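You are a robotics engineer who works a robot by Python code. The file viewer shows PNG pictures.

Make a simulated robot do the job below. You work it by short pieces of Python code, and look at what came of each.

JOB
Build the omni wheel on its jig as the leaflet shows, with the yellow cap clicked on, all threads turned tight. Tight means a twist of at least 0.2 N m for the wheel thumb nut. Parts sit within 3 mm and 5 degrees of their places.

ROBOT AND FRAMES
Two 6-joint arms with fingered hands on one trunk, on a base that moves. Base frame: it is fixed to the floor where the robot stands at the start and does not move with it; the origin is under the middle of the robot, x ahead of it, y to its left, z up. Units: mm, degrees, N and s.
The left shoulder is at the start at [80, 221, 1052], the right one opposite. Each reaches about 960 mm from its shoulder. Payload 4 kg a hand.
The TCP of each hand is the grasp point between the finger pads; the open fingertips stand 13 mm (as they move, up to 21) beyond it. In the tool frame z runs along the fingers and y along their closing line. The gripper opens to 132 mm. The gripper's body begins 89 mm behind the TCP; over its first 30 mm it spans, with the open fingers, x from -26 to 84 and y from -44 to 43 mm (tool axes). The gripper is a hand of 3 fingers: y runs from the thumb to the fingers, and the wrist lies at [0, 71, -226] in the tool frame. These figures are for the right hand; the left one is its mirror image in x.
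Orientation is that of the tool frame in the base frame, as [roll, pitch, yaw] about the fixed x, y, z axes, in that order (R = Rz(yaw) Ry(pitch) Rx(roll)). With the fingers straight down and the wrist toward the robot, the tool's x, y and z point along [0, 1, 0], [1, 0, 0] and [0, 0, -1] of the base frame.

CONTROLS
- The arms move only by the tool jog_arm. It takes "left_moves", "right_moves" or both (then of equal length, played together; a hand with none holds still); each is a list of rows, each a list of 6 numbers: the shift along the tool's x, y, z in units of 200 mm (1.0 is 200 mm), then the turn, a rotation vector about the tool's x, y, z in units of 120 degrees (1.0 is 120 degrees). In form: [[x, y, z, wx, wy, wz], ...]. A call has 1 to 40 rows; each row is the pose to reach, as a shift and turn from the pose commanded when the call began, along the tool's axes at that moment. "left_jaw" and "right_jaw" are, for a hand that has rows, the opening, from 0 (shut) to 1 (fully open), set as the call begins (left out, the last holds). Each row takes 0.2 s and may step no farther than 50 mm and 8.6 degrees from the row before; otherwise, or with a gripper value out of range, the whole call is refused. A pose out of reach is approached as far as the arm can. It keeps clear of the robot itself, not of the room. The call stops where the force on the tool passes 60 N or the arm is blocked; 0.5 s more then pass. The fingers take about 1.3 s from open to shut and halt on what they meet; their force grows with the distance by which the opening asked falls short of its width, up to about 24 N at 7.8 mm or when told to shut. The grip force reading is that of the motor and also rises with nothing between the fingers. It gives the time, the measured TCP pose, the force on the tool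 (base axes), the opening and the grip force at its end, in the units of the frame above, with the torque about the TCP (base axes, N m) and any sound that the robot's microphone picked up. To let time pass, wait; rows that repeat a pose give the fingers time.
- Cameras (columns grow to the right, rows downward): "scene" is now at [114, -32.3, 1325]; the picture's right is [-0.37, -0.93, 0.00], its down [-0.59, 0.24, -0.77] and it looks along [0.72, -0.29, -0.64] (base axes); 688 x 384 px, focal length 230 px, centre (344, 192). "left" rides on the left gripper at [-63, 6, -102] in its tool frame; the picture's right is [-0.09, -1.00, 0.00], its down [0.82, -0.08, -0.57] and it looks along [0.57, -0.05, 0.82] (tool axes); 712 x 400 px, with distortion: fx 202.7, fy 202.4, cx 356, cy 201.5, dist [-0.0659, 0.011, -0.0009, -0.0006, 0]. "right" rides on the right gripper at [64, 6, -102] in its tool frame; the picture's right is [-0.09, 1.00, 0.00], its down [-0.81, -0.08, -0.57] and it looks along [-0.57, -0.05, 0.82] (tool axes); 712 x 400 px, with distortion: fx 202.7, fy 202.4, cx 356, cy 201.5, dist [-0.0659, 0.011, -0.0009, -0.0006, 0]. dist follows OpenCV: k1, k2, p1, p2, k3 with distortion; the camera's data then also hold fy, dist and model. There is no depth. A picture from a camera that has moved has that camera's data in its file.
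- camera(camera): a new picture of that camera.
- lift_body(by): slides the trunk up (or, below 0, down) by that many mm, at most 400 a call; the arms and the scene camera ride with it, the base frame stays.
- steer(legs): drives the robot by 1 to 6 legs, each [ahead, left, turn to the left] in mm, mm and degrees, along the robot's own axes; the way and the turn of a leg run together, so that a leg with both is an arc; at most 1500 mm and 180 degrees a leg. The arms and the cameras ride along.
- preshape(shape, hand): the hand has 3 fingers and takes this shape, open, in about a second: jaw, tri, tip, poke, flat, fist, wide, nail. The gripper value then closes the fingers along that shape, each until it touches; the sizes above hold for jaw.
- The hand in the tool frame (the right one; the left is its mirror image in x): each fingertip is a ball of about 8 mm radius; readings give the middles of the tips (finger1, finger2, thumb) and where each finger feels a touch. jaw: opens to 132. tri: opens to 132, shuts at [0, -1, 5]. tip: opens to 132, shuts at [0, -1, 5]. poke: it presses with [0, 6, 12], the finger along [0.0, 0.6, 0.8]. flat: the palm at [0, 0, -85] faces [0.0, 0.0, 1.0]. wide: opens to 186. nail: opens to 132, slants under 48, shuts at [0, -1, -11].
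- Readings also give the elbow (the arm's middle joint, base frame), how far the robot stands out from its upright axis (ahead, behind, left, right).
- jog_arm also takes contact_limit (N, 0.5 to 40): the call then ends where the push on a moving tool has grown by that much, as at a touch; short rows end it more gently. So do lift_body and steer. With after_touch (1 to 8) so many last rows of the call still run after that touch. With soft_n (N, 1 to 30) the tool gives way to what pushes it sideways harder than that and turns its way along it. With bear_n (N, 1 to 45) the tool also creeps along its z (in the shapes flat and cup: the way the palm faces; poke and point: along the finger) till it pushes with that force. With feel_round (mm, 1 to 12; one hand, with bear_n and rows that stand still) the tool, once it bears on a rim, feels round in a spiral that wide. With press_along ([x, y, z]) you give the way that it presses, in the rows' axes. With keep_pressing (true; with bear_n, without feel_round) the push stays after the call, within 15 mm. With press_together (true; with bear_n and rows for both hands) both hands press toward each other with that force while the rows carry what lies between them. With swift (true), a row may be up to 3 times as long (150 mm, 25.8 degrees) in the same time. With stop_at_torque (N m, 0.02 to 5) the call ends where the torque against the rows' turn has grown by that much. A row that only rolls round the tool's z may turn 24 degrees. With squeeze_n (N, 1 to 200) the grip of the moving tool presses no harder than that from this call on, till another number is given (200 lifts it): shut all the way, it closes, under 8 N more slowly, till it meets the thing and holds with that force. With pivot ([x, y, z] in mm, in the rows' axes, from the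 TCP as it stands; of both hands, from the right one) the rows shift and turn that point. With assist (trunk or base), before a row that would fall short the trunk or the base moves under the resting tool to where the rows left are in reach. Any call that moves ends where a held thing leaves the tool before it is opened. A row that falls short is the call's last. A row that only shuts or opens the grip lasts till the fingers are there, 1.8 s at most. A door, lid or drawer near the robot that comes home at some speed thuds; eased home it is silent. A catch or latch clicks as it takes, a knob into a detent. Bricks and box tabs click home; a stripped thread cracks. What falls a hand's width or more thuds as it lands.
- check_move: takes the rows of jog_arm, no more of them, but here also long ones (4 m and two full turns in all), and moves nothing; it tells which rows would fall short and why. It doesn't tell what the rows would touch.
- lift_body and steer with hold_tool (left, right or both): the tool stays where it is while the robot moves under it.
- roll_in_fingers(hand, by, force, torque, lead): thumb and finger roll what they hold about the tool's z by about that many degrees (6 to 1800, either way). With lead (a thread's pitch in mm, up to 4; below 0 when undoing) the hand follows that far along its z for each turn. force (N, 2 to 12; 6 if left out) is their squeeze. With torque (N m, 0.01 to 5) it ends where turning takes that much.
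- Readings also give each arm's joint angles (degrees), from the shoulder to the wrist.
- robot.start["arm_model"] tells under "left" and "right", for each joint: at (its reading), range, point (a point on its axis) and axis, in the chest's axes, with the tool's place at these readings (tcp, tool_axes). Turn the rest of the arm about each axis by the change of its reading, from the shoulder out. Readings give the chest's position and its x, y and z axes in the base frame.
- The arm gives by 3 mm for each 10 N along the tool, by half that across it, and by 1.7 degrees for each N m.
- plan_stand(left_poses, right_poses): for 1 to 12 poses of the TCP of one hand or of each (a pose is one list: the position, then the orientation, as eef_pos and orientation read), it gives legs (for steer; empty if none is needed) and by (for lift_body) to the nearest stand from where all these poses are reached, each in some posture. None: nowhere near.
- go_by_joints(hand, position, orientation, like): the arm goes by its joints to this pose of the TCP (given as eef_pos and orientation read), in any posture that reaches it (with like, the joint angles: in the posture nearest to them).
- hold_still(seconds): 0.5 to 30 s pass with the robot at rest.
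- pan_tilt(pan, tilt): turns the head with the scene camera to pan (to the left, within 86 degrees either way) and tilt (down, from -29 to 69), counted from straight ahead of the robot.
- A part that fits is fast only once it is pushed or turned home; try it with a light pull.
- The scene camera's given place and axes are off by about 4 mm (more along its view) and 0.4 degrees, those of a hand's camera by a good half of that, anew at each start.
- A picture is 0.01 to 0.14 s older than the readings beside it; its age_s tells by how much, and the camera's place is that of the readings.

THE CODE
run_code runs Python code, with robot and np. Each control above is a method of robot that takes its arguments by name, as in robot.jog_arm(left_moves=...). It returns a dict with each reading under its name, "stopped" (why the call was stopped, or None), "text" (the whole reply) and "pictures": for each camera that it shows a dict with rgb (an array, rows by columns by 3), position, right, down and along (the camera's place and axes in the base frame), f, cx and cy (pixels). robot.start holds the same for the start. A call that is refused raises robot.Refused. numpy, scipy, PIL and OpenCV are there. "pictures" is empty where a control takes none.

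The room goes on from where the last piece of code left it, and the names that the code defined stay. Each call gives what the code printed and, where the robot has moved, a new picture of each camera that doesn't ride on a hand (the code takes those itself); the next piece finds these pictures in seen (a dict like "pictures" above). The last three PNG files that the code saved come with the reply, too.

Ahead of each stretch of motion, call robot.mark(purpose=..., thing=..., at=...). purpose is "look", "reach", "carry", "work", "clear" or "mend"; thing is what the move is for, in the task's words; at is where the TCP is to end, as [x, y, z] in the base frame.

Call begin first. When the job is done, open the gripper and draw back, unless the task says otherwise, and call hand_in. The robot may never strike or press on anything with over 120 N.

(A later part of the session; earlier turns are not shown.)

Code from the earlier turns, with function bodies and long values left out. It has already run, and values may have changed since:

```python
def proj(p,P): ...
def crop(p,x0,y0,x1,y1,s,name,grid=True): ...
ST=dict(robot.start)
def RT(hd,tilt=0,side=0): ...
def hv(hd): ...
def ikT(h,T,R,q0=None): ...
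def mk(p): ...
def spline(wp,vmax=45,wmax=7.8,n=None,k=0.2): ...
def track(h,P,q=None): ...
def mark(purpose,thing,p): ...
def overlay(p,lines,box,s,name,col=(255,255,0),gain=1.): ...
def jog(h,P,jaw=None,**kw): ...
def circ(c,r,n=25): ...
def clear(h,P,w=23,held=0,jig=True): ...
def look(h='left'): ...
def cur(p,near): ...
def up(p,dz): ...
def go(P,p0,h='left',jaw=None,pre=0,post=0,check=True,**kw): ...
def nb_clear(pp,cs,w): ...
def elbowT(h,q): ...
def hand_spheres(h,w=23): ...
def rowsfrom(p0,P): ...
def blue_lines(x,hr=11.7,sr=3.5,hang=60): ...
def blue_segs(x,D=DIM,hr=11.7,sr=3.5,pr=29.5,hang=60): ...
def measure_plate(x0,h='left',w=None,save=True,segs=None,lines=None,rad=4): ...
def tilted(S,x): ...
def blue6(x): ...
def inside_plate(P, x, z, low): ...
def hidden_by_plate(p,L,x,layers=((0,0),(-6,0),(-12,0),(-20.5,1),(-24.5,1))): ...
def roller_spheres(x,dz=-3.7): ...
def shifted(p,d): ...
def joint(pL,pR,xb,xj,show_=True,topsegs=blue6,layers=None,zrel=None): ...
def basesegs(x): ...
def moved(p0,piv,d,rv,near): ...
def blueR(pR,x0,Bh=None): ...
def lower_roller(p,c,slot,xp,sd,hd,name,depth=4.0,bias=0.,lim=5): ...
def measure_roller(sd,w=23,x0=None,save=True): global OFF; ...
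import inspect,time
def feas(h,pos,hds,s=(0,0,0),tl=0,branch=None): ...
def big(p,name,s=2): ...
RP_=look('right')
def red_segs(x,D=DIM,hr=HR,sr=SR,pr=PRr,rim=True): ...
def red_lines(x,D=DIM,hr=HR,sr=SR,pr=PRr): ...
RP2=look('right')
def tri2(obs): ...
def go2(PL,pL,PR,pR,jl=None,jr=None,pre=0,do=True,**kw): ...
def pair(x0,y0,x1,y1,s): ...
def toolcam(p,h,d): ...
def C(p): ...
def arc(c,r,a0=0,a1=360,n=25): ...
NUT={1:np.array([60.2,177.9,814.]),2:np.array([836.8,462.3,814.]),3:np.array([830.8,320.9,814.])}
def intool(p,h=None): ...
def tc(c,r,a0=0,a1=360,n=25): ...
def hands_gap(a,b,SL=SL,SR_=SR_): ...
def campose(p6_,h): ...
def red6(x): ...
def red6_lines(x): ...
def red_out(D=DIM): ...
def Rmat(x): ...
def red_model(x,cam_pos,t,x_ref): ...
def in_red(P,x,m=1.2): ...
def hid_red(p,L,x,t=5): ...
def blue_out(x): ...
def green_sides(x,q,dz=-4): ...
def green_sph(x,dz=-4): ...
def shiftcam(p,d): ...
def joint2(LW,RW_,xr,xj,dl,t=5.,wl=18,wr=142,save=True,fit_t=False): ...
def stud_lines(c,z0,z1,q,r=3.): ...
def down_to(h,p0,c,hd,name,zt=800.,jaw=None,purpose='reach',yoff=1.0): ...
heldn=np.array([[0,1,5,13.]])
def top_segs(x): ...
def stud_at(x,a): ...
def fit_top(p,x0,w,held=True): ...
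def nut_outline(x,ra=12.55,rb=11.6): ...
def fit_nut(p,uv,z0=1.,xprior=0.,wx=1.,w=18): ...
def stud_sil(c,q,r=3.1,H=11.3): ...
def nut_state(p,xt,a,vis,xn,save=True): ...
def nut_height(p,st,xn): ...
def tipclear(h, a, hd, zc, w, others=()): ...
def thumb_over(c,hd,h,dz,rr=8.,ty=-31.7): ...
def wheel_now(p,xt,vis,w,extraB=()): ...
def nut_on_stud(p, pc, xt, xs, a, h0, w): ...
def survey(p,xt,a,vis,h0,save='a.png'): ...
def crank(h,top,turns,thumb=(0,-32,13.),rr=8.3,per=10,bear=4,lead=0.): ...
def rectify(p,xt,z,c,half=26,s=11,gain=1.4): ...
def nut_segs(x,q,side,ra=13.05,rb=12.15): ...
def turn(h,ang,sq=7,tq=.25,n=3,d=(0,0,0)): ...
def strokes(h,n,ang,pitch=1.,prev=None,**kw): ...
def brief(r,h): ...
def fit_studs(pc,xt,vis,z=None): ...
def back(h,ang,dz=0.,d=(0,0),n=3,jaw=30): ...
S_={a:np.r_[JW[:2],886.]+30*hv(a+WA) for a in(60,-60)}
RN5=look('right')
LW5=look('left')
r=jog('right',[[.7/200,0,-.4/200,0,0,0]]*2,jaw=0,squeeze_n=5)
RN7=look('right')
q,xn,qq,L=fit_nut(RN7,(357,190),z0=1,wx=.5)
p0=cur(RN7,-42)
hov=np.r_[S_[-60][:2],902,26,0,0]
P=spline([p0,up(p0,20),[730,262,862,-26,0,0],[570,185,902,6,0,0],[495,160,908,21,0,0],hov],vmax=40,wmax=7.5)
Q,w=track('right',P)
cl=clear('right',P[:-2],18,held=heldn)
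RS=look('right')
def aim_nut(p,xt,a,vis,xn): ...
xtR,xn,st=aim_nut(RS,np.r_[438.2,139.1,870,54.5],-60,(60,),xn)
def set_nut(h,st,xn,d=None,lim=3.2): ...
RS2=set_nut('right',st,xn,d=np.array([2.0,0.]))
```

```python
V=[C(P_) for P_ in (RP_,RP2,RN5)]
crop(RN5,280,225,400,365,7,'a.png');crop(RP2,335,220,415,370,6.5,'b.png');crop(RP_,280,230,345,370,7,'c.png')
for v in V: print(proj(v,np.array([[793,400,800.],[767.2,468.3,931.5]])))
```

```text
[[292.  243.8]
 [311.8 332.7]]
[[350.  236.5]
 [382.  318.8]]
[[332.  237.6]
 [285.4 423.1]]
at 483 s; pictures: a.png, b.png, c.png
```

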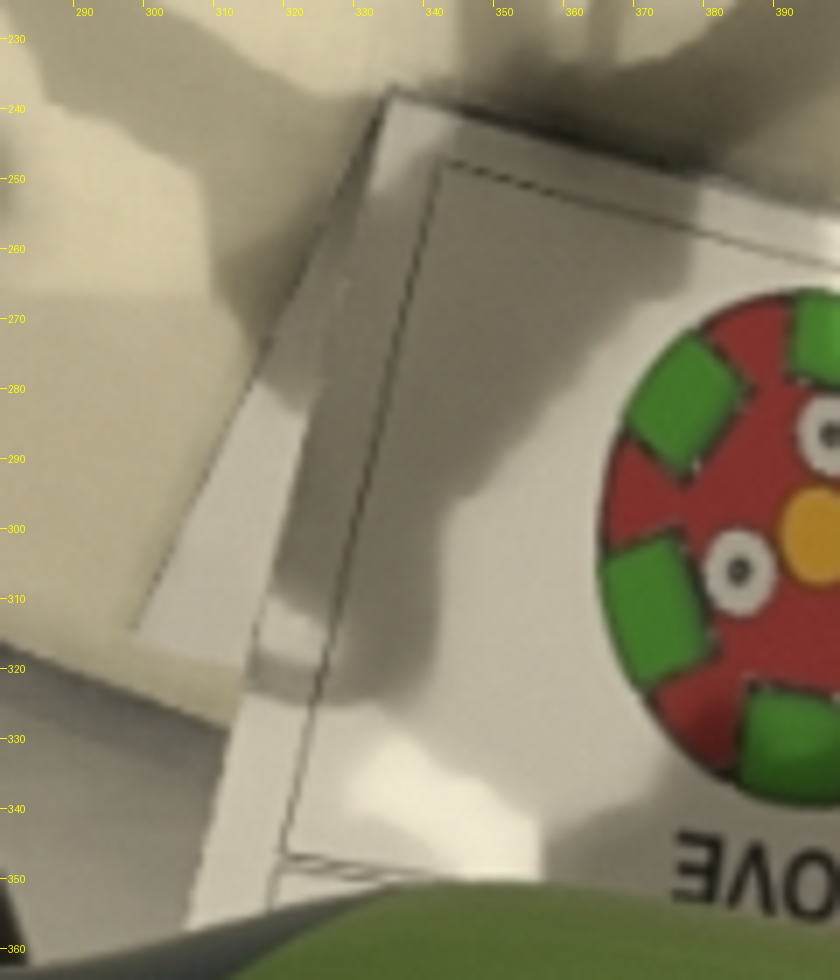

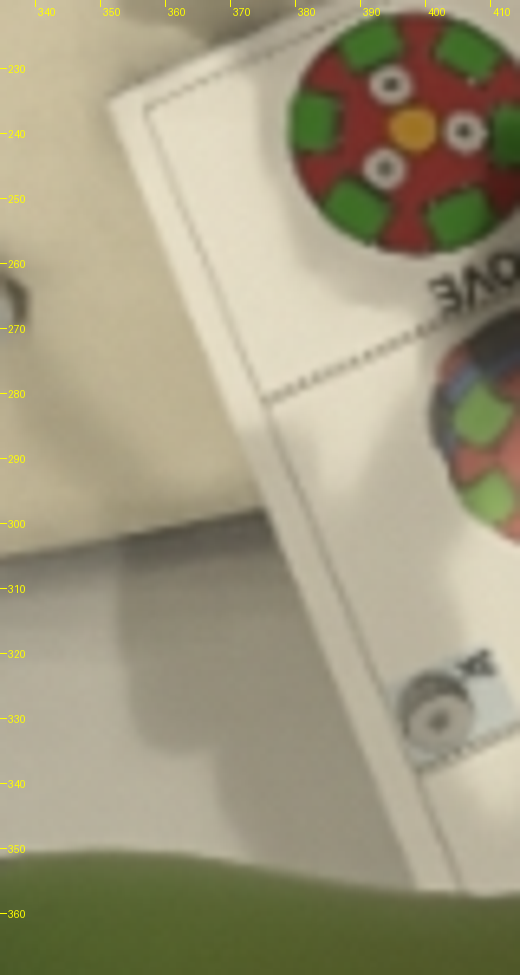

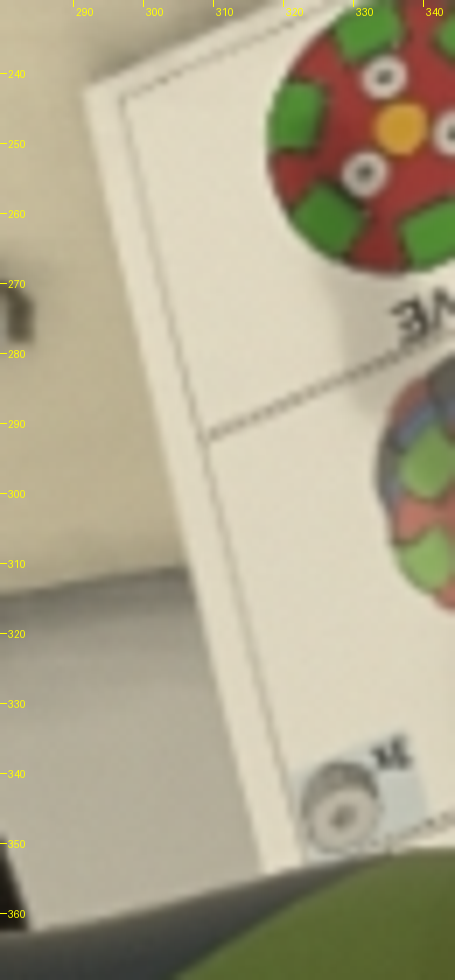

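```python
for hd in(-25,-30,-35,-42,-60,-80,-100):
    for sd_ in(0,5,-5):
        o=[]
        for z in(815,850):
            g=np.r_[NUT[2][:2],z,hd,0,sd_];q,e=ikT('right',*mk(g),[5,10,0,60,150,50,50]);o.append((q[[3,4,5]].round().tolist(),round(e,1),clear('right',g,35).get('leaf')[0]))
        print(hd,sd_,o)
```

```text
-25 0 [([51.0, 158.0, 30.0], np.float64(0.0), 13.3), ([62.0, 162.0, 38.0], np.float64(0.0), 18.7)]
-25 5 [([52.0, 164.0, 28.0], np.float64(4.4), 15.8), ([63.0, 164.0, 36.0], np.float64(9.1), 19.8)]
-25 -5 [([48.0, 149.0, 33.0], np.float64(0.0), 8.9), ([60.0, 154.0, 40.0], np.float64(0.0), 17.3)]
-30 0 [([50.0, 152.0, 32.0], np.float64(0.0), 10.0), ([61.0, 157.0, 40.0], np.float64(0.0), 16.3)]
-30 5 [([52.0, 160.0, 30.0], np.float64(0.0), 13.3), ([63.0, 164.0, 37.0], np.float64(0.1), 17.4)]
-30 -5 [([47.0, 144.0, 35.0], np.float64(0.0), 6.6), ([59.0, 150.0, 42.0], np.float64(0.0), 14.7)]
-35 0 [([49.0, 147.0, 35.0], np.float64(0.0), 7.2), ([60.0, 152.0, 42.0], np.float64(0.0), 14.0)]
-35 5 [([52.0, 154.0, 32.0], np.float64(0.0), 10.4), ([62.0, 159.0, 39.0], np.float64(0.0), 15.5)]
-35 -5 [([45.0, 141.0, 38.0], np.float64(0.0), 4.3), ([57.0, 147.0, 45.0], np.float64(0.0), 12.1)]
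-42 0 [([47.0, 142.0, 39.0], np.float64(0.0), 4.6), ([59.0, 147.0, 45.0], np.float64(0.0), 11.0)]
-42 5 [([51.0, 147.0, 35.0], np.float64(0.0), 6.8), ([62.0, 152.0, 42.0], np.float64(0.0), 12.7)]
-42 -5 [([43.0, 137.0, 42.0], np.float64(0.0), 3.1), ([55.0, 143.0, 48.0], np.float64(0.0), 8.7)]
-60 0 [([41.0, 135.0, 49.0], np.float64(0.0), 8.1), ([54.0, 139.0, 56.0], np.float64(0.0), 4.1)]
-60 5 [([47.0, 137.0, 46.0], np.float64(0.0), 6.4), ([59.0, 142.0, 52.0], np.float64(0.0), 6.2)]
-60 -5 [([32.0, 132.0, 51.0], np.float64(0.0), 2.2), ([49.0, 137.0, 59.0], np.float64(0.0), 2.9)]
-80 0 [([29.0, 133.0, 59.0], np.float64(0.0), 1.9), ([47.0, 137.0, 67.0], np.float64(0.0), 7.0)]
-80 5 [([39.0, 134.0, 58.0], np.float64(0.0), 3.1), ([53.0, 137.0, 65.0], np.float64(0.0), 8.1)]
-80 -5 [([12.0, 130.0, 57.0], np.float64(4.8), -15.4), ([38.0, 136.0, 69.0], np.float64(0.0), 1.6)]
-100 0 [([12.0, 135.0, 64.0], np.float64(7.1), -18.1), ([35.0, 139.0, 76.0], np.float64(0.0), -1.2)]
-100 5 [([23.0, 135.0, 66.0], np.float64(0.0), -3.8), ([44.0, 138.0, 76.0], np.float64(0.0), 3.4)]
-100 -5 [([12.0, 137.0, 66.0], np.float64(17.4), -31.3), ([12.0, 138.0, 71.0], np.float64(0.1), -15.0)]
at 483 s; pictures: none, as the robot has not moved
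```

```python
pR=cur(RS2,26);pL=cur(look('left'),-292)
hovR=np.r_[NUT[2][:2],847,-28,0,0];hovL=np.r_[S_[-60][:2],908,-283,0,0]
PR=spline([pR,up(pR,24),[590,190,912,4,0,0],[760,280,895,-23,0,0],[838,385,872,-30,0,0],hovR],vmax=44,wmax=7.5)
PR=np.r_[pR[None],PR]
PL=spline([pL,[380,160,920,-287,-2,0],hovL],n=9);PL=np.r_[np.repeat(pL[None],len(PR)-len(PL),0),PL]
Q,w=track('right',PR);print(len(PR),clear('right',PR[3:],36),w,Q.min(0),Q.max(0))
Q,w=track('left',PL);print(clear('left',PL,34),w,Q.min(0),Q.max(0))
gap=min(hands_gap(a,b,hand_spheres('left',34),hand_spheres('right',36)) for a,b in zip(PL,PR));print(gap)
if gap>40:
    mark('reach','thumb nut',hovL)
    r=go2(PL,pL,PR,pR,jl=34/132,jr=35/132)
    if r:
        time.sleep(.5);LT=look('left');RN8=look('right');NUTS_ON=[180,-60]
        xtL,xnL,pc=survey(LT,np.r_[438,138,869.7,54.2],-60,(60,),18.8);big(RN8,'b.png')
```

```text
16 {'leaf': (16.5, 12), 'wheel': (20.0, 0), 'stud': (55.6, 0)} 3.518608353414302e-09 [-62.7 -25.    0.   60.5 150.6  38.2  29.7] [  8.4  13.7   0.  110.2 161.3  58.2  49.9]
{'wheel': (13.7, 15), 'hub': (19.1, 15), 'stud': (19.5, 13)} 1.1658526890792617e-10 [ -52.4  -28.2    0.   101.8  -36.9 -112.5 -107.5] [  0.5 -14.    0.  115.5 -32.4 -74.8 -56.5]
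74.26013241006089
t 488.2 stopped None
left [634.3, -224.2, 908.8] [180.0, 0.1, -38.8] F [-0.7, 0.4, 0.1] M [0.03, 0.03, 0.01] w 34.7 g 0.0 q [-52.7, -14.3, 0.0, 102.6, -32.3, -112.7, -56.4]
right [753.4, -694.1, 844.9] [180.0, 0.2, -143.8] F [0.4, -0.7, 0.2] M [-0.02, 0.01, 0.0] w 34.1 g 0.0 q [6.9, 13.0, 0.0, 61.6, 158.3, 38.7, 33.7]
   >> ["left joints allow a turn about the tool's z of: [110.0, 0.0]", "right joints allow a turn about the tool's z of: [90.0, 0.0]"]
top [437.24, 139.68, 869.34, 54.52] studs [437.09, 139.84, -5.66, 2.77, 11.07] ((167, 0.24), (44, 0.12))
nut top over plate 18.20 phase 26.9 (214, 0.02) slack [-0.01, -0.05] top in tool [1.34, -1.0, 21.65]
at 488 s; pictures: scene, a.png, b.png
```

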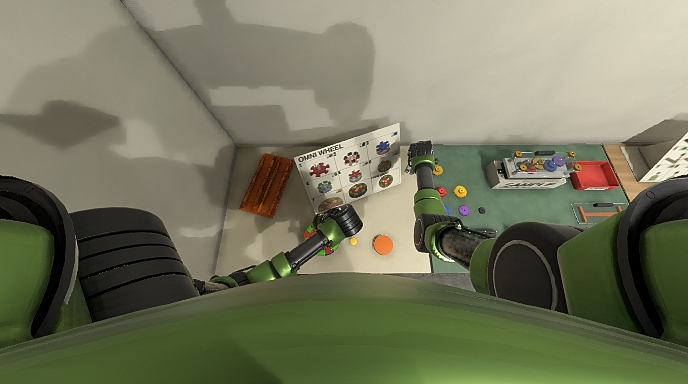

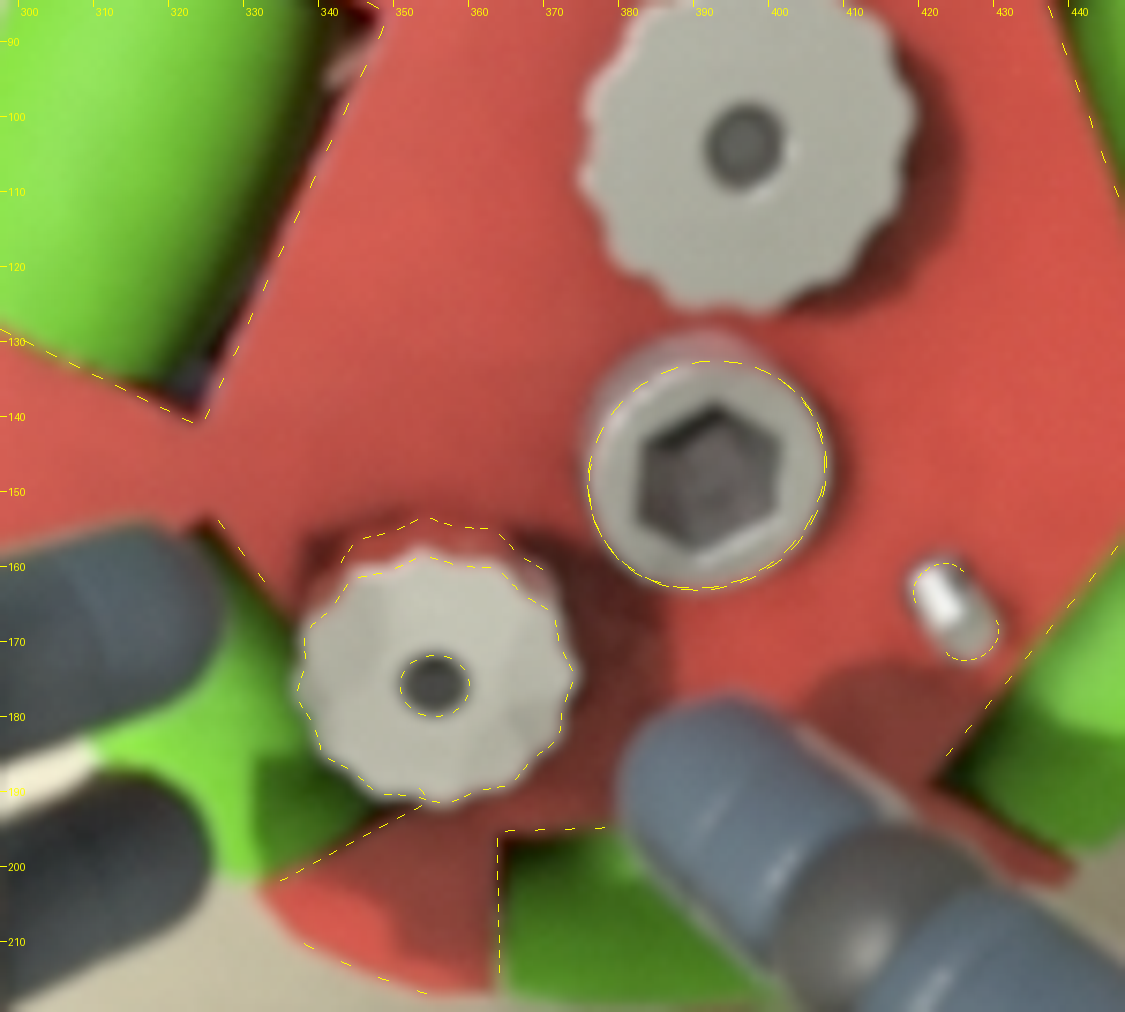

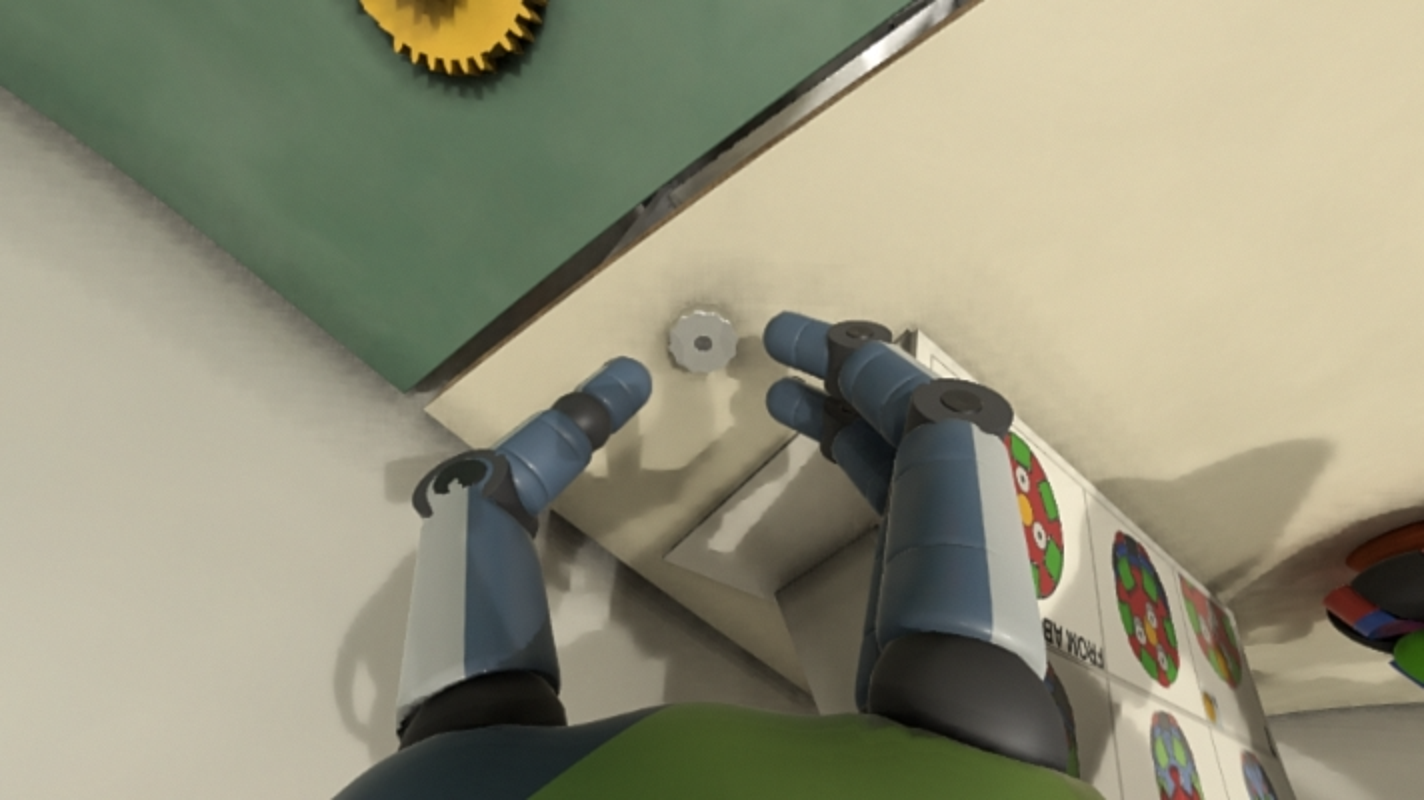

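```python
top=pc['R'].T@(xnL[:3]-pc['T']);d=top-[0.6,1.0,3.2]
mark('reach','thumb nut',np.r_[xnL[:2],891])
r=jog('left',[[d[0]/200,d[1]/200,d[2]*f/200,0,0,0] for f in(.25,.55,.8,1)],jaw=30,contact_limit=3);brief(r,'left');time.sleep(.3)
LT2=look('left');xtL,xnL,pc=survey(LT2,xtL,-60,(60,),18.3,save=None)
top=pc['R'].T@(xnL[:3]-pc['T']);d=top-[0.6,1.0,3.2];d=np.where(np.abs(d)>.6,d,0)
mark('work','thumb nut',np.r_[xnL[:2],887])
r=turn('left',78,n=4,d=d);print(r.get('left_touch'));time.sleep(.3)
LT3=look('left');xtL,xnL,pc=survey(LT3,xtL,-60,(60,),18.1)
```

```text
t 489.5 hd 77 F [-0.3, -0.1, 0.5] Mz 0.0 w 28.6 g 0.2   
top [437.11, 139.97, 868.28, 54.49] studs [436.98, 140.14, -5.68, 2.73, 11.06] ((163, 0.24), (44, 0.12))
nut top over plate 18.10 phase 27.1 (223, 0.03) slack [0.01, -0.07] top in tool [-0.17, 0.47, 2.69]
t 491.6 hd -1 F [1.8, -0.9, -0.1] Mz 0.03 w 17.3 g 7.4   
[[-8.1, 11.0, 6.7], [7.2, 11.3, 5.2], [0.6, -11.6, 3.8]]
top [438.23, 138.64, 868.76, 54.37] studs [437.76, 138.91, -5.63, 3.05, 10.92] ((138, 0.27), (47, 0.13))
nut top over plate 18.09 phase 11.5 (214, 0.0) slack [0.02, -0.45] top in tool [0.61, 0.94, 2.63]
at 492 s; pictures: scene, a.png
```

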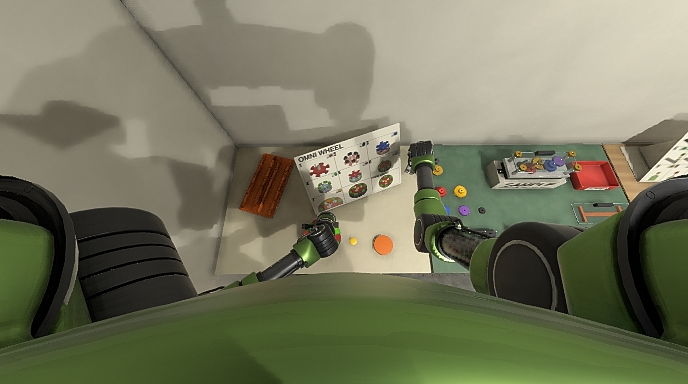

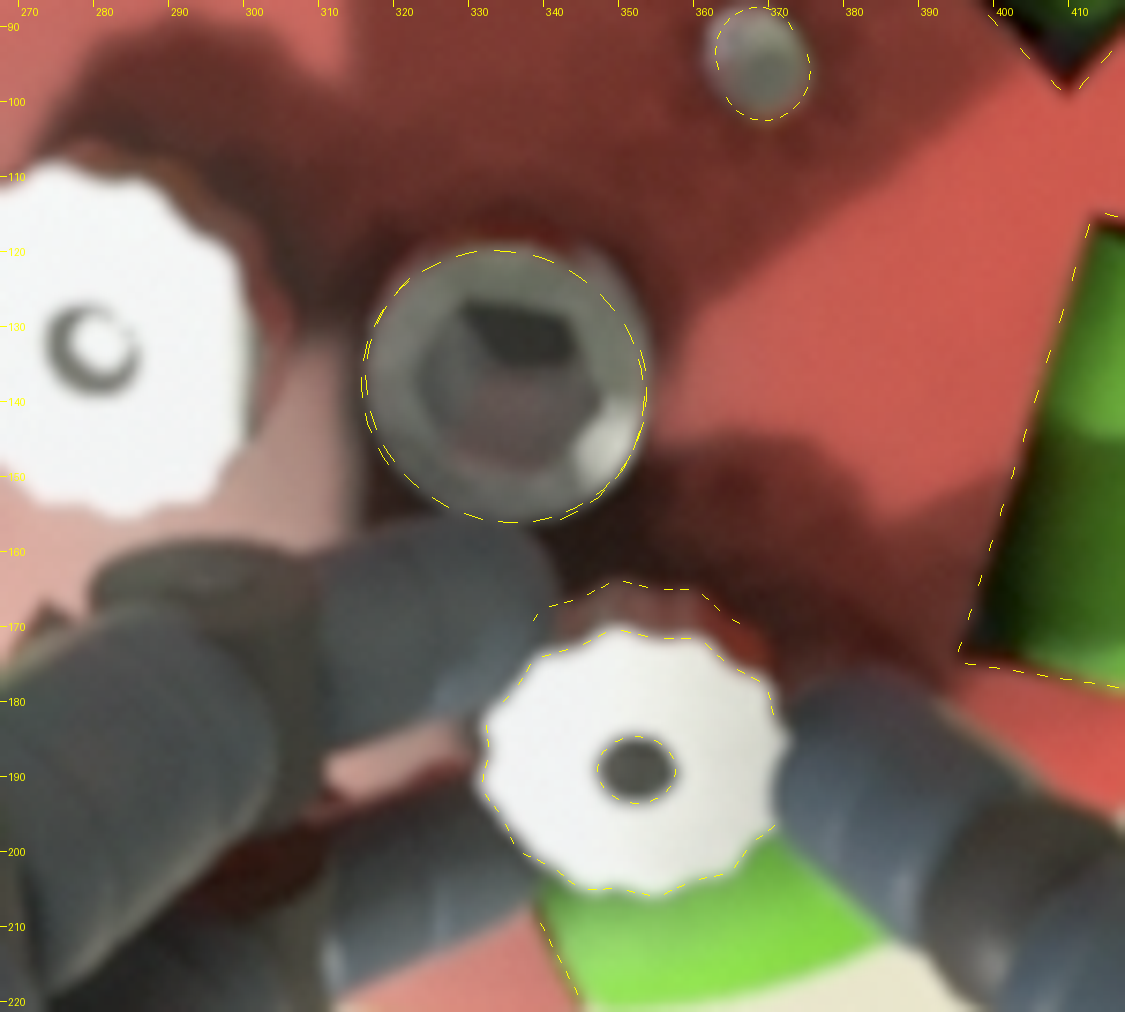

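```python
def back1(h,ang,dz=0.,d=(0,0),jaw=29):
    n=int(np.ceil(ang/23.));d=[d[0]/200,d[1]/200,dz/200];rows=[[0.]*6]+[d+[0,0,-ang*(i+1)/n/120] for i in range(n)]
    r=jog(h,rows,jaw=jaw,swift=True);brief(r,h);return r
def run_down(h,hd_now,sched,dz0=0.,d0=(0,0),seat=.075):
    for i,(a,b) in enumerate(sched):
        r=back1(h,a-hd_now,dz=.92*(a-b)/360+(dz0 if i==0 else 0),d=d0 if i==0 else (0,0))
        if r['stopped'] or np.linalg.norm(ST[h+'_ft_force'])>5: return a,False
        r=turn(h,a-b,n=int(np.ceil((a-b)/21.)));hd_now=b
        if r['stopped'] or r.get('heard') or np.linalg.norm(ST[h+'_ft_force'])>7 or ST[h+'_wrist_torque'][2]>seat: return b,False
    return hd_now,True
hdL,ok=run_down('left',-1,[(77,0)]*5+[(72,4)]*5,dz0=-.5)
time.sleep(.3);LT4=look('left');xtL,xnL,pc=survey(LT4,xtL,-60,(60,),16.2)
```

```text
t 494.0 hd 77 F [-0.7, 0.1, 0.0] Mz -0.01 w 28.7 g 0.0   
t 496.0 hd -0 F [1.3, 0.9, -0.3] Mz 0.02 w 20.0 g 7.0   
t 498.4 hd 77 F [0.2, -0.4, 0.2] Mz 0.02 w 27.6 g 0.0   
t 500.6 hd 0 F [-0.2, 0.2, 0.2] Mz 0.03 w 16.4 g 6.7   
t 503.2 hd 77 F [0.5, 0.3, -1.1] Mz -0.02 w 30.2 g 0.1   
t 505.3 hd 0 F [-0.3, -1.0, 0.4] Mz 0.02 w 20.2 g 6.8   
t 507.5 hd 77 F [-0.2, -0.4, -0.1] Mz 0.01 w 29.0 g 0.0   
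t 509.6 hd 0 F [1.0, -0.5, 0.7] Mz 0.04 w 18.2 g 6.8   
t 512.0 hd 77 F [0.7, 0.1, 1.0] Mz -0.03 w 28.4 g 0.1   
t 514.0 hd 0 F [2.4, 0.8, -0.3] Mz 0.03 w 19.0 g 7.1   
t 516.4 hd 72 F [0.2, -0.2, 0.5] Mz 0.01 w 28.7 g 0.1   
t 518.5 hd 4 F [1.2, 1.9, 0.5] Mz 0.01 w 19.6 g 7.3   
t 520.6 hd 72 F [-0.6, 0.3, -1.0] Mz -0.02 w 28.8 g 0.0 [None, [15.8, 22.3, 15.3], None]  
t 523.0 hd 4 F [-0.1, -1.0, -0.2] Mz 0.02 w 17.5 g 6.9   
t 525.3 hd 72 F [-0.5, 0.2, -1.6] Mz 0.01 w 29.7 g 0.0 [None, [15.5, 21.6, 14.2], None]  
t 527.6 hd 4 F [1.6, -0.1, -0.2] Mz 0.02 w 19.6 g 6.5   
t 529.6 hd 72 F [-0.2, 0.6, -0.9] Mz -0.01 w 28.3 g 0.1   
t 531.7 hd 4 F [-0.5, -4.0, 0.2] Mz 0.03 w 18.3 g 7.1   
t 533.7 hd 72 F [-0.7, 0.8, -2.6] Mz -0.04 w 29.0 g 0.0 [None, [16.3, 21.2, 14.4], None]  
t 536.0 hd 4 F [-0.6, 0.4, -0.5] Mz 0.05 w 19.0 g 4.9   
top [439.15, 139.97, 869.82, 55.14] studs [438.83, 140.06, -4.12, 3.24, 10.95] ((133, 0.25), (46, 0.23))
nut top over plate 16.19 phase 23.0 (214, 0.01) slack [0.1, -0.74] top in tool [1.12, -0.44, 2.28]
at 536 s; pictures: scene, a.png
```

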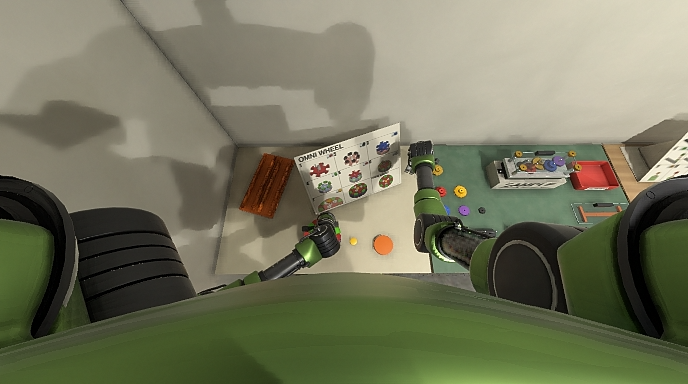

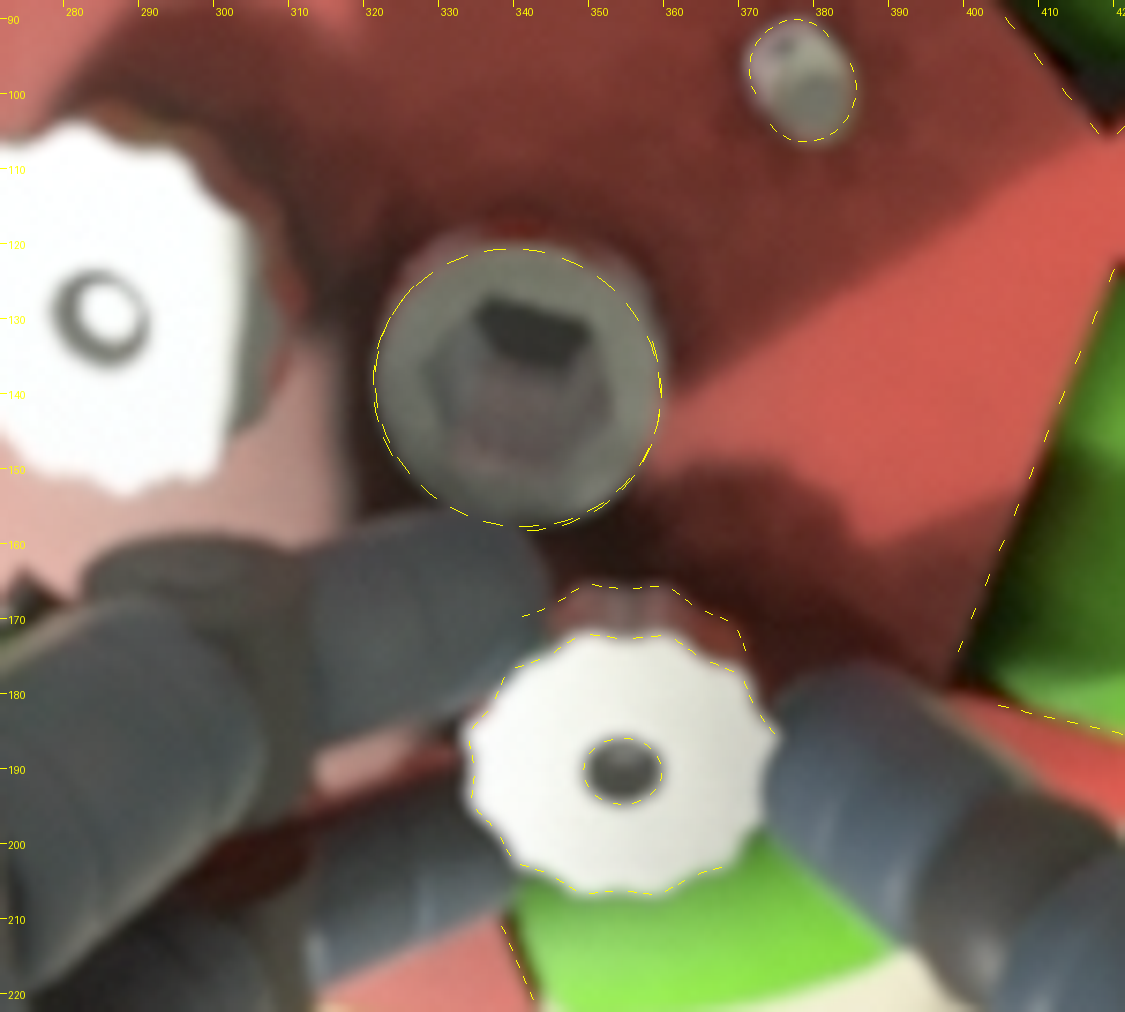

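```python
hdL,ok=run_down('left',hdL,[(64,7)]*6+[(60,9)]*7,dz0=-.9,d0=(.3,-.9),seat=.065)
time.sleep(.3);LT5=look('left');xtL,xnL,pc=survey(LT5,xtL,-60,(60,),14.5)
```

```text
t 538.2 hd 64 F [-1.0, -0.2, -0.3] Mz 0.01 w 28.0 g 0.1   
t 540.1 hd 7 F [1.6, 2.5, 0.3] Mz 0.04 w 19.2 g 7.3   
t 542.3 hd 64 F [-0.7, -0.4, 0.7] Mz 0.01 w 28.7 g 0.0   
t 544.1 hd 7 F [0.6, 0.1, -0.2] Mz 0.05 w 18.7 g 4.7   
t 546.3 hd 64 F [-0.0, 0.4, -0.1] Mz 0.03 w 28.2 g 0.1   
t 548.2 hd 7 F [1.0, -0.2, 0.5] Mz 0.03 w 19.7 g 5.3   
t 550.4 hd 64 F [-0.4, -0.8, -0.3] Mz 0.0 w 29.4 g 0.0 [None, [16.0, 21.6, 14.8], None]  
t 552.2 hd 7 F [2.2, -1.1, -0.2] Mz 0.04 w 19.0 g 6.9   
t 554.4 hd 64 F [-0.4, 1.1, -0.6] Mz -0.04 w 28.1 g 0.1 [None, [16.5, 21.7, 15.2], None]  
t 556.3 hd 7 F [2.7, 1.5, 0.1] Mz 0.03 w 17.6 g 7.0   
t 558.5 hd 64 F [-0.1, 0.2, 0.5] Mz -0.01 w 29.0 g 0.1   
t 560.3 hd 7 F [2.6, 0.6, 0.5] Mz 0.04 w 20.3 g 7.4   
t 562.3 hd 60 F [-0.6, -0.4, -0.3] Mz 0.0 w 29.2 g 0.0   
t 564.2 hd 9 F [1.7, 2.0, 0.1] Mz 0.06 w 18.4 g 6.8   
t 566.7 hd 60 F [0.1, 0.1, -1.4] Mz -0.03 w 28.2 g 0.0 [None, [16.7, 22.5, 14.7], None]  
t 569.1 hd 9 F [1.1, -0.3, 0.4] Mz 0.03 w 17.3 g 4.5   
t 571.3 hd 60 F [-0.5, 0.4, -0.0] Mz 0.02 w 27.7 g 0.0   
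t 573.5 hd 9 F [1.2, -0.8, -0.5] Mz 0.04 w 17.9 g 7.0   
t 575.5 hd 60 F [-0.4, 0.1, -0.4] Mz -0.01 w 27.7 g 0.0   
t 577.6 hd 9 F [1.1, -0.3, -0.4] Mz 0.06 w 18.1 g 6.0   
t 579.9 hd 60 F [0.3, -0.2, -0.4] Mz -0.02 w 28.2 g 0.0   
t 582.0 hd 9 F [1.1, 0.5, 0.2] Mz 0.03 w 18.0 g 6.7   
t 584.2 hd 60 F [-0.8, 0.2, -0.5] Mz 0.02 w 27.5 g 0.2   
t 586.3 hd 9 F [-0.3, -1.0, 0.2] Mz 0.01 w 17.6 g 7.1   
t 588.3 hd 60 F [0.6, -1.2, -0.7] Mz -0.01 w 28.3 g 0.2   
t 590.4 hd 9 F [1.6, 1.7, 0.1] Mz 0.03 w 18.5 g 6.8   
top [440.22, 139.47, 869.26, 54.95] studs [439.77, 139.23, -4.81, 2.93, 10.97] ((135, 0.25), (47, 0.01))
nut top over plate 14.13 phase 9.7 (210, 0.01) slack [0.11, -0.56] top in tool [0.52, 1.63, 4.66]
at 590 s; pictures: scene, a.png
```

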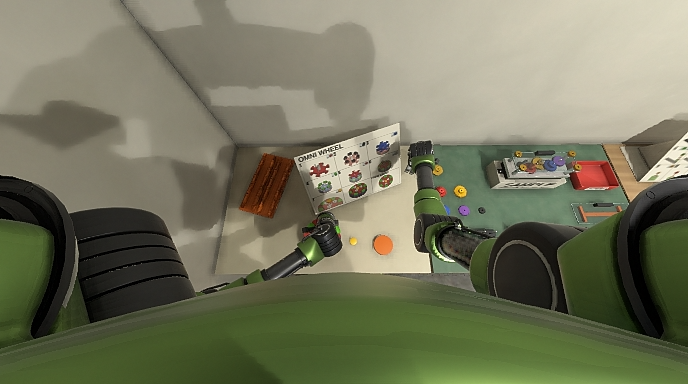

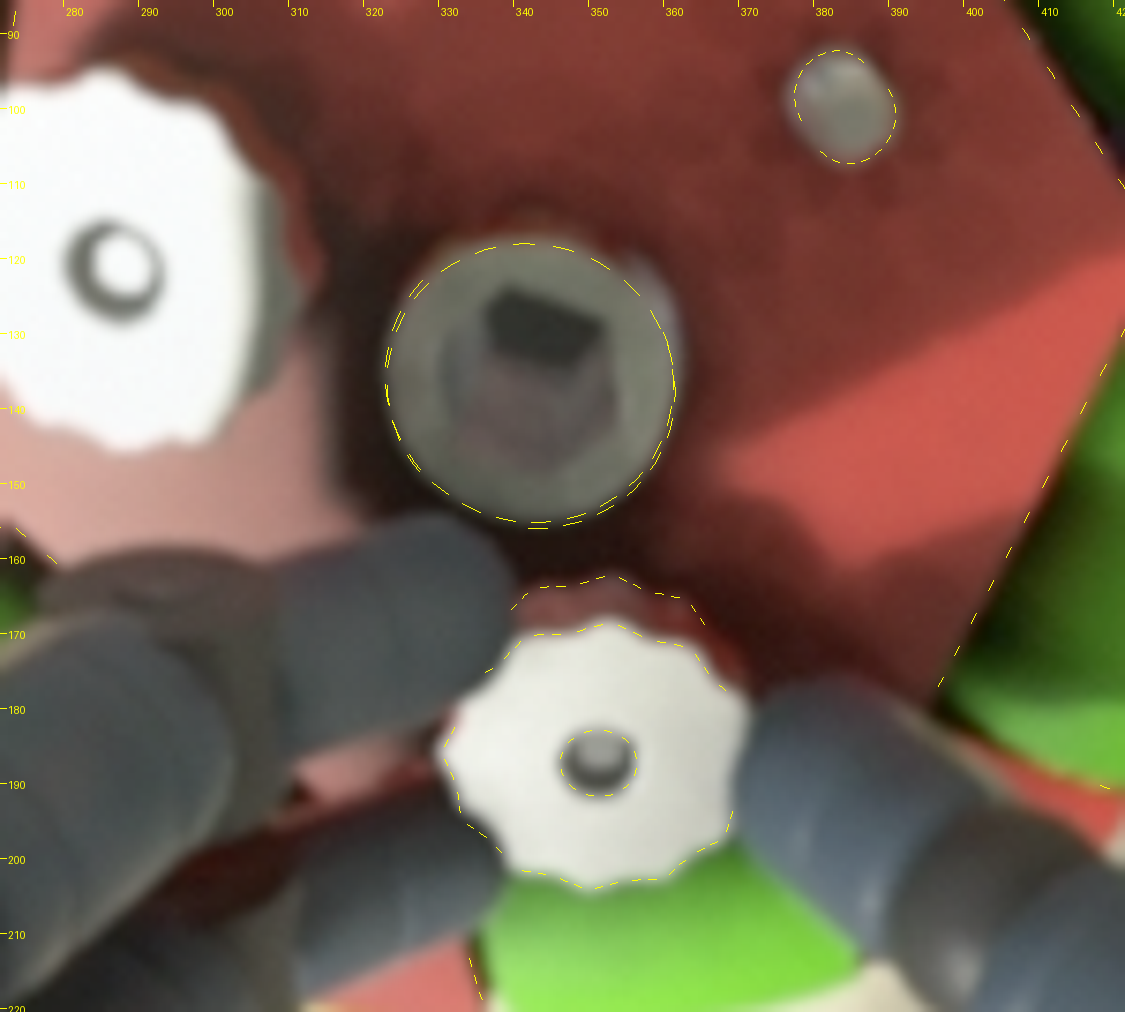

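```python
def seat_nut(h,hd_now,a,b,dz0=0,d0=(0,0),sq=15,nmax=6):
    for i in range(nmax):
        r=back1(h,a-hd_now,dz=.1+(dz0 if i==0 else 0),d=d0 if i==0 else (0,0),jaw=30)
        if r['stopped'] or np.linalg.norm(ST[h+'_ft_force'])>5: return a
        r=turn(h,a-b,n=4,sq=sq,tq=.27);hd_now=b
        if r['stopped'] or r.get('heard') or ST[h+'_wrist_torque'][2]>.1: break
    return b
hdL=seat_nut('left',hdL,54,11,dz0=1.3,d0=(0,.2))
time.sleep(.3);LT6=look('left');xtL,xnL,pc=survey(LT6,xtL,-60,(60,),14.1)
```

```text
t 592.4 hd 54 F [-0.1, -0.7, -0.3] Mz 0.01 w 30.0 g 0.0   
t 595.2 hd 11 F [0.4, -2.2, 1.4] Mz 0.02 w 18.6 g 15.5   
t 597.9 hd 54 F [-0.3, 1.2, -1.8] Mz 0.0 w 29.9 g 0.0 [None, [15.7, 20.8, 14.2], None]  
t 600.0 hd 11 F [2.5, 2.1, 0.5] Mz 0.02 w 18.8 g 14.8   
t 601.9 hd 54 F [-0.4, -0.3, -1.0] Mz -0.02 w 31.2 g 0.0 [None, [15.8, 22.8, 13.4], None]  
t 604.5 hd 11 F [-1.2, 0.2, -0.6] Mz 0.06 w 19.1 g 14.1   
t 606.3 hd 54 F [-1.1, -0.6, -0.0] Mz 0.0 w 29.3 g 0.2 [None, [15.8, 22.8, 13.9], None]  
t 608.6 hd 11 F [-0.6, 3.7, 0.4] Mz 0.15 w 18.9 g 15.1   
top [439.45, 139.74, 867.99, 53.78] studs [438.8, 139.36, -6.57, 2.76, 11.12] ((131, 0.25), (47, 0.15))
nut top over plate 14.00 phase 20.5 (218, 0.0) slack [-0.02, 0.04] top in tool [1.33, 0.61, 2.35]
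at 609 s; pictures: scene, a.png
```

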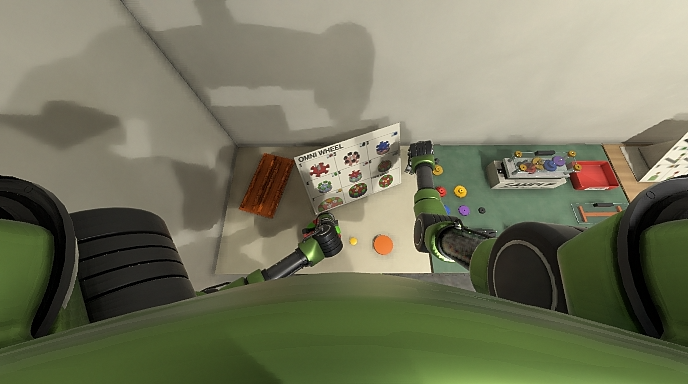

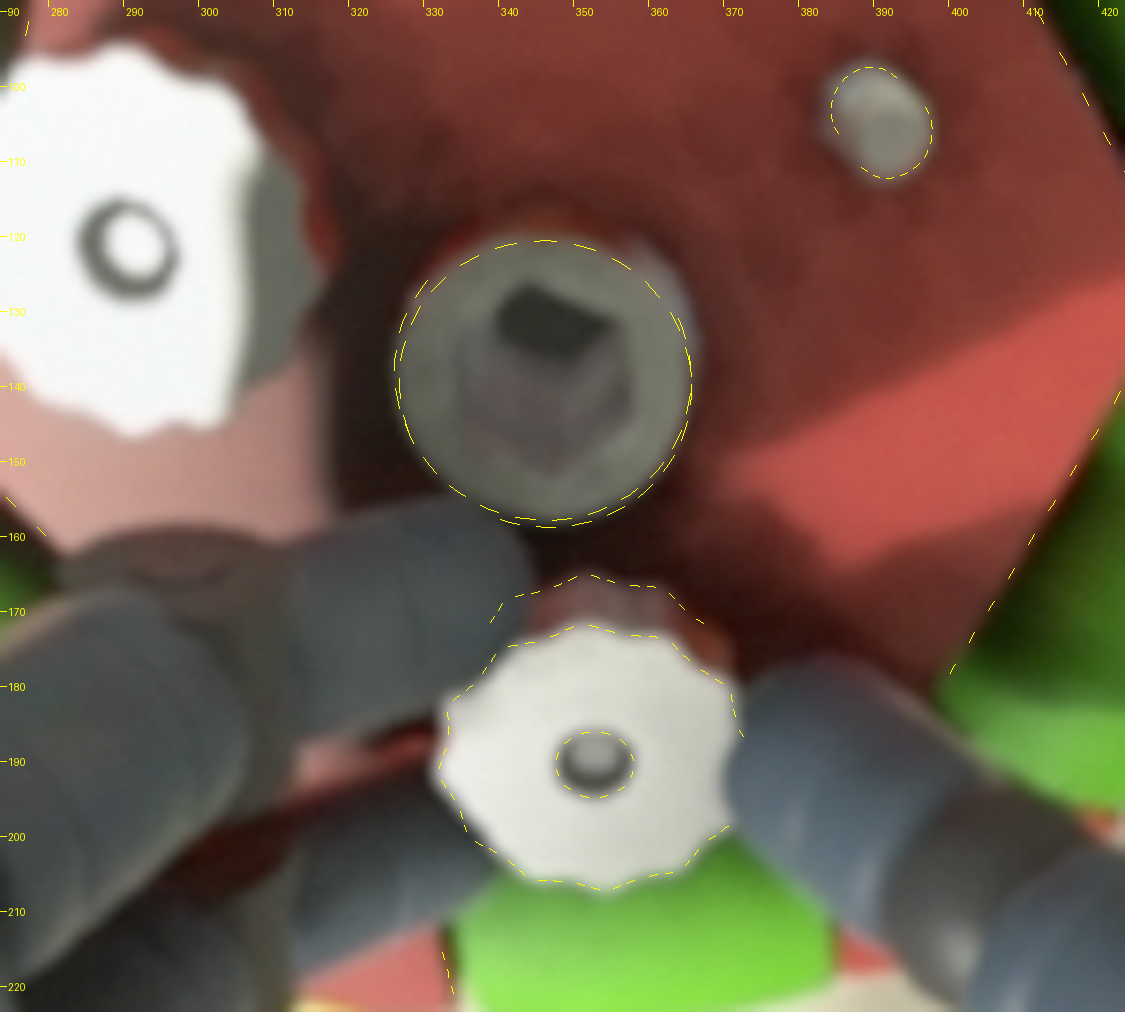

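```python
def tighten(h,xt,a,vis,backang,ang,target=(0.8,1.8,2.4),tq=.3):
    r=back(h,backang,n=2);time.sleep(.3)
    p=look(h);xt,xn,pc=survey(p,xt,a,vis,14.1,save=None);d=pc['R'].T@(xn[:3]-pc['T'])-target;d=np.clip(d,-2,2);print('ph0 %.1f'%((xn[3]-xt[3])%30),d.round(1))
    r=turn(h,ang,sq=24,tq=tq,n=6,d=d);print(r.get(h+'_touch'));time.sleep(.3)
    p=look(h);xt,xn,pc=survey(p,xt,a,vis,14.1);print('ph1 %.1f'%((xn[3]-xt[3])%30));return xt,xn,p
xtL,xnL,LT7=tighten('left',xtL,-60,(60,),39,38)
```

```text
t 610.9 hd 50 F [-0.9, 0.0, -1.4] Mz -0.05 w 29.2 g 0.1 [None, [16.2, 23.4, 15.1], None]  
top [438.58, 140.57, 868.87, 54.46] studs [438.39, 140.18, -5.12, 2.85, 11.17] ((168, 0.28), (47, 0.12))
nut top over plate 13.93 phase 22.0 (223, 0.03) slack [-0.06, -0.03] top in tool [0.44, 0.11, 3.86]
ph0 27.5 [-0.4 -1.7  1.5]
t 612.9 hd 12 F [5.4, -5.8, -0.7] Mz 0.0 w 12.9 g 24.3   
[[-10.3, 12.4, 5.1], [7.8, -2.1, 0.0], [0.2, -10.0, 0.6]]
top [438.68, 139.17, 870.36, 55.47] studs [438.13, 138.83, -4.07, 2.75, 10.91] ((134, 0.25), (47, 0.16))
nut top over plate 14.28 phase 27.3 (193, 0.0) slack [0.0, -0.01] top in tool [-0.29, 3.46, 1.11]
ph1 1.9
at 613 s; pictures: scene, a.png
```

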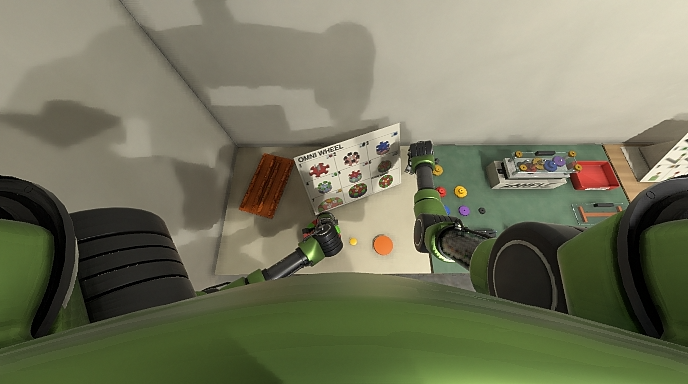

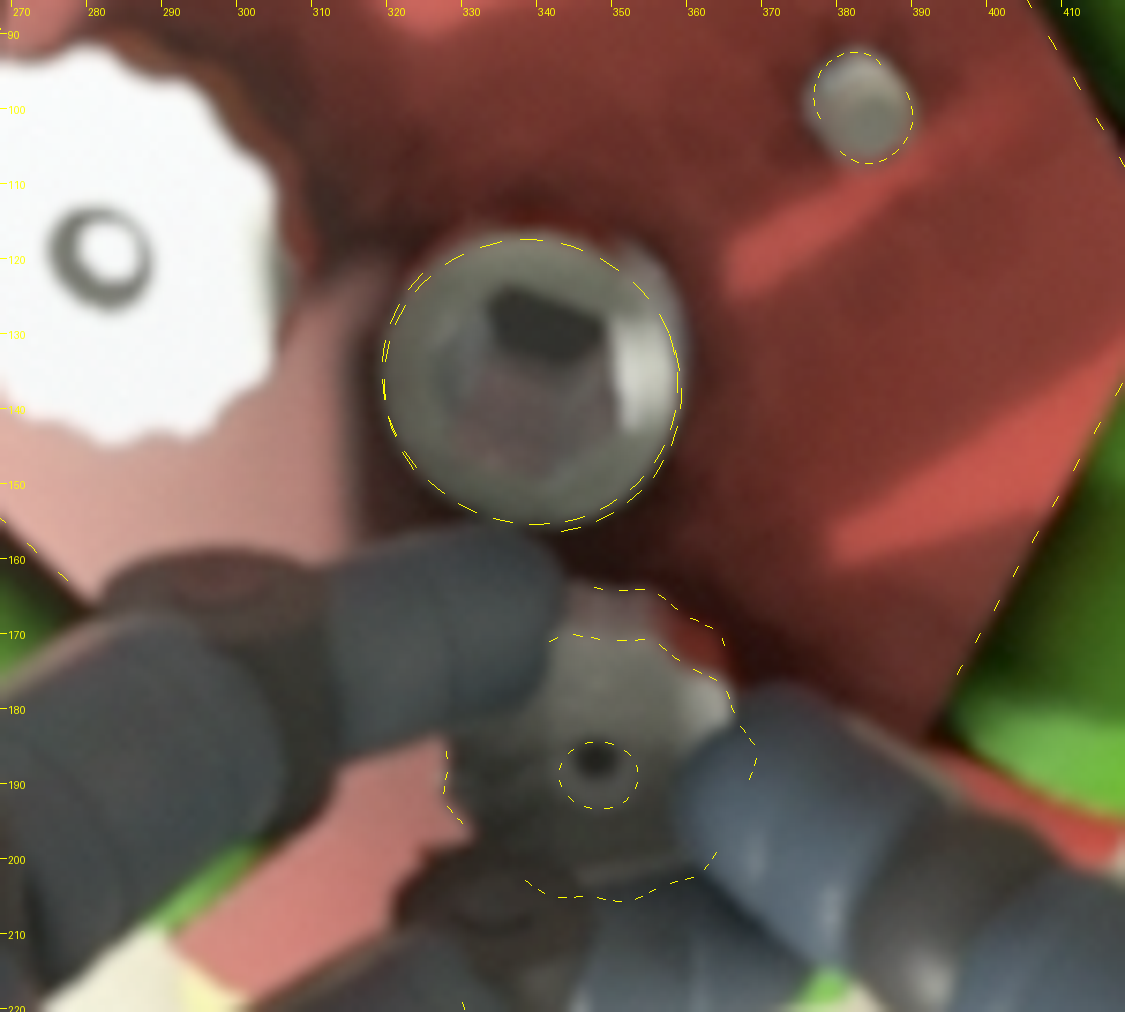

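```python
xtL,xnL,LT8=tighten('left',xtL,-60,(60,),34,30,target=(2.3,1.3,2.4),tq=.26)
```

```text
t 616.6 hd 46 F [-1.8, 2.0, -8.5] Mz -0.09 w 36.0 g 10.5   
top [437.89, 141.43, 869.95, 54.56] studs [437.6, 140.92, -5.08, 2.9, 11.17] ((169, 0.27), (47, 0.12))
nut top over plate 13.96 phase 17.5 (221, 0.03) slack [-0.14, 0.04] top in tool [1.1, 0.61, 2.99]
ph0 23.0 [-1.2 -0.7  0.6]
t 618.0 hd 39 F [-4.0, -8.2, -5.3] Mz 0.0 w 15.6 g 23.9   stopped in row 4 (left hand): the torque grew by the amount asked; the commanded pose is now the measured one
[[-8.6, 9.5, 11.9], [8.9, 21.5, 3.7], [2.0, -3.3, 7.2]]
top [437.81, 140.07, 869.14, 52.96] studs [437.3, 139.63, -7.36, 2.63, 11.12] ((158, 0.25), (42, 0.12))
nut top over plate 14.64 phase 7.6 (181, 0.0) slack [-0.1, 0.15] top in tool [6.06, 8.53, 4.19]
ph1 14.6
at 618 s; pictures: scene, a.png
```

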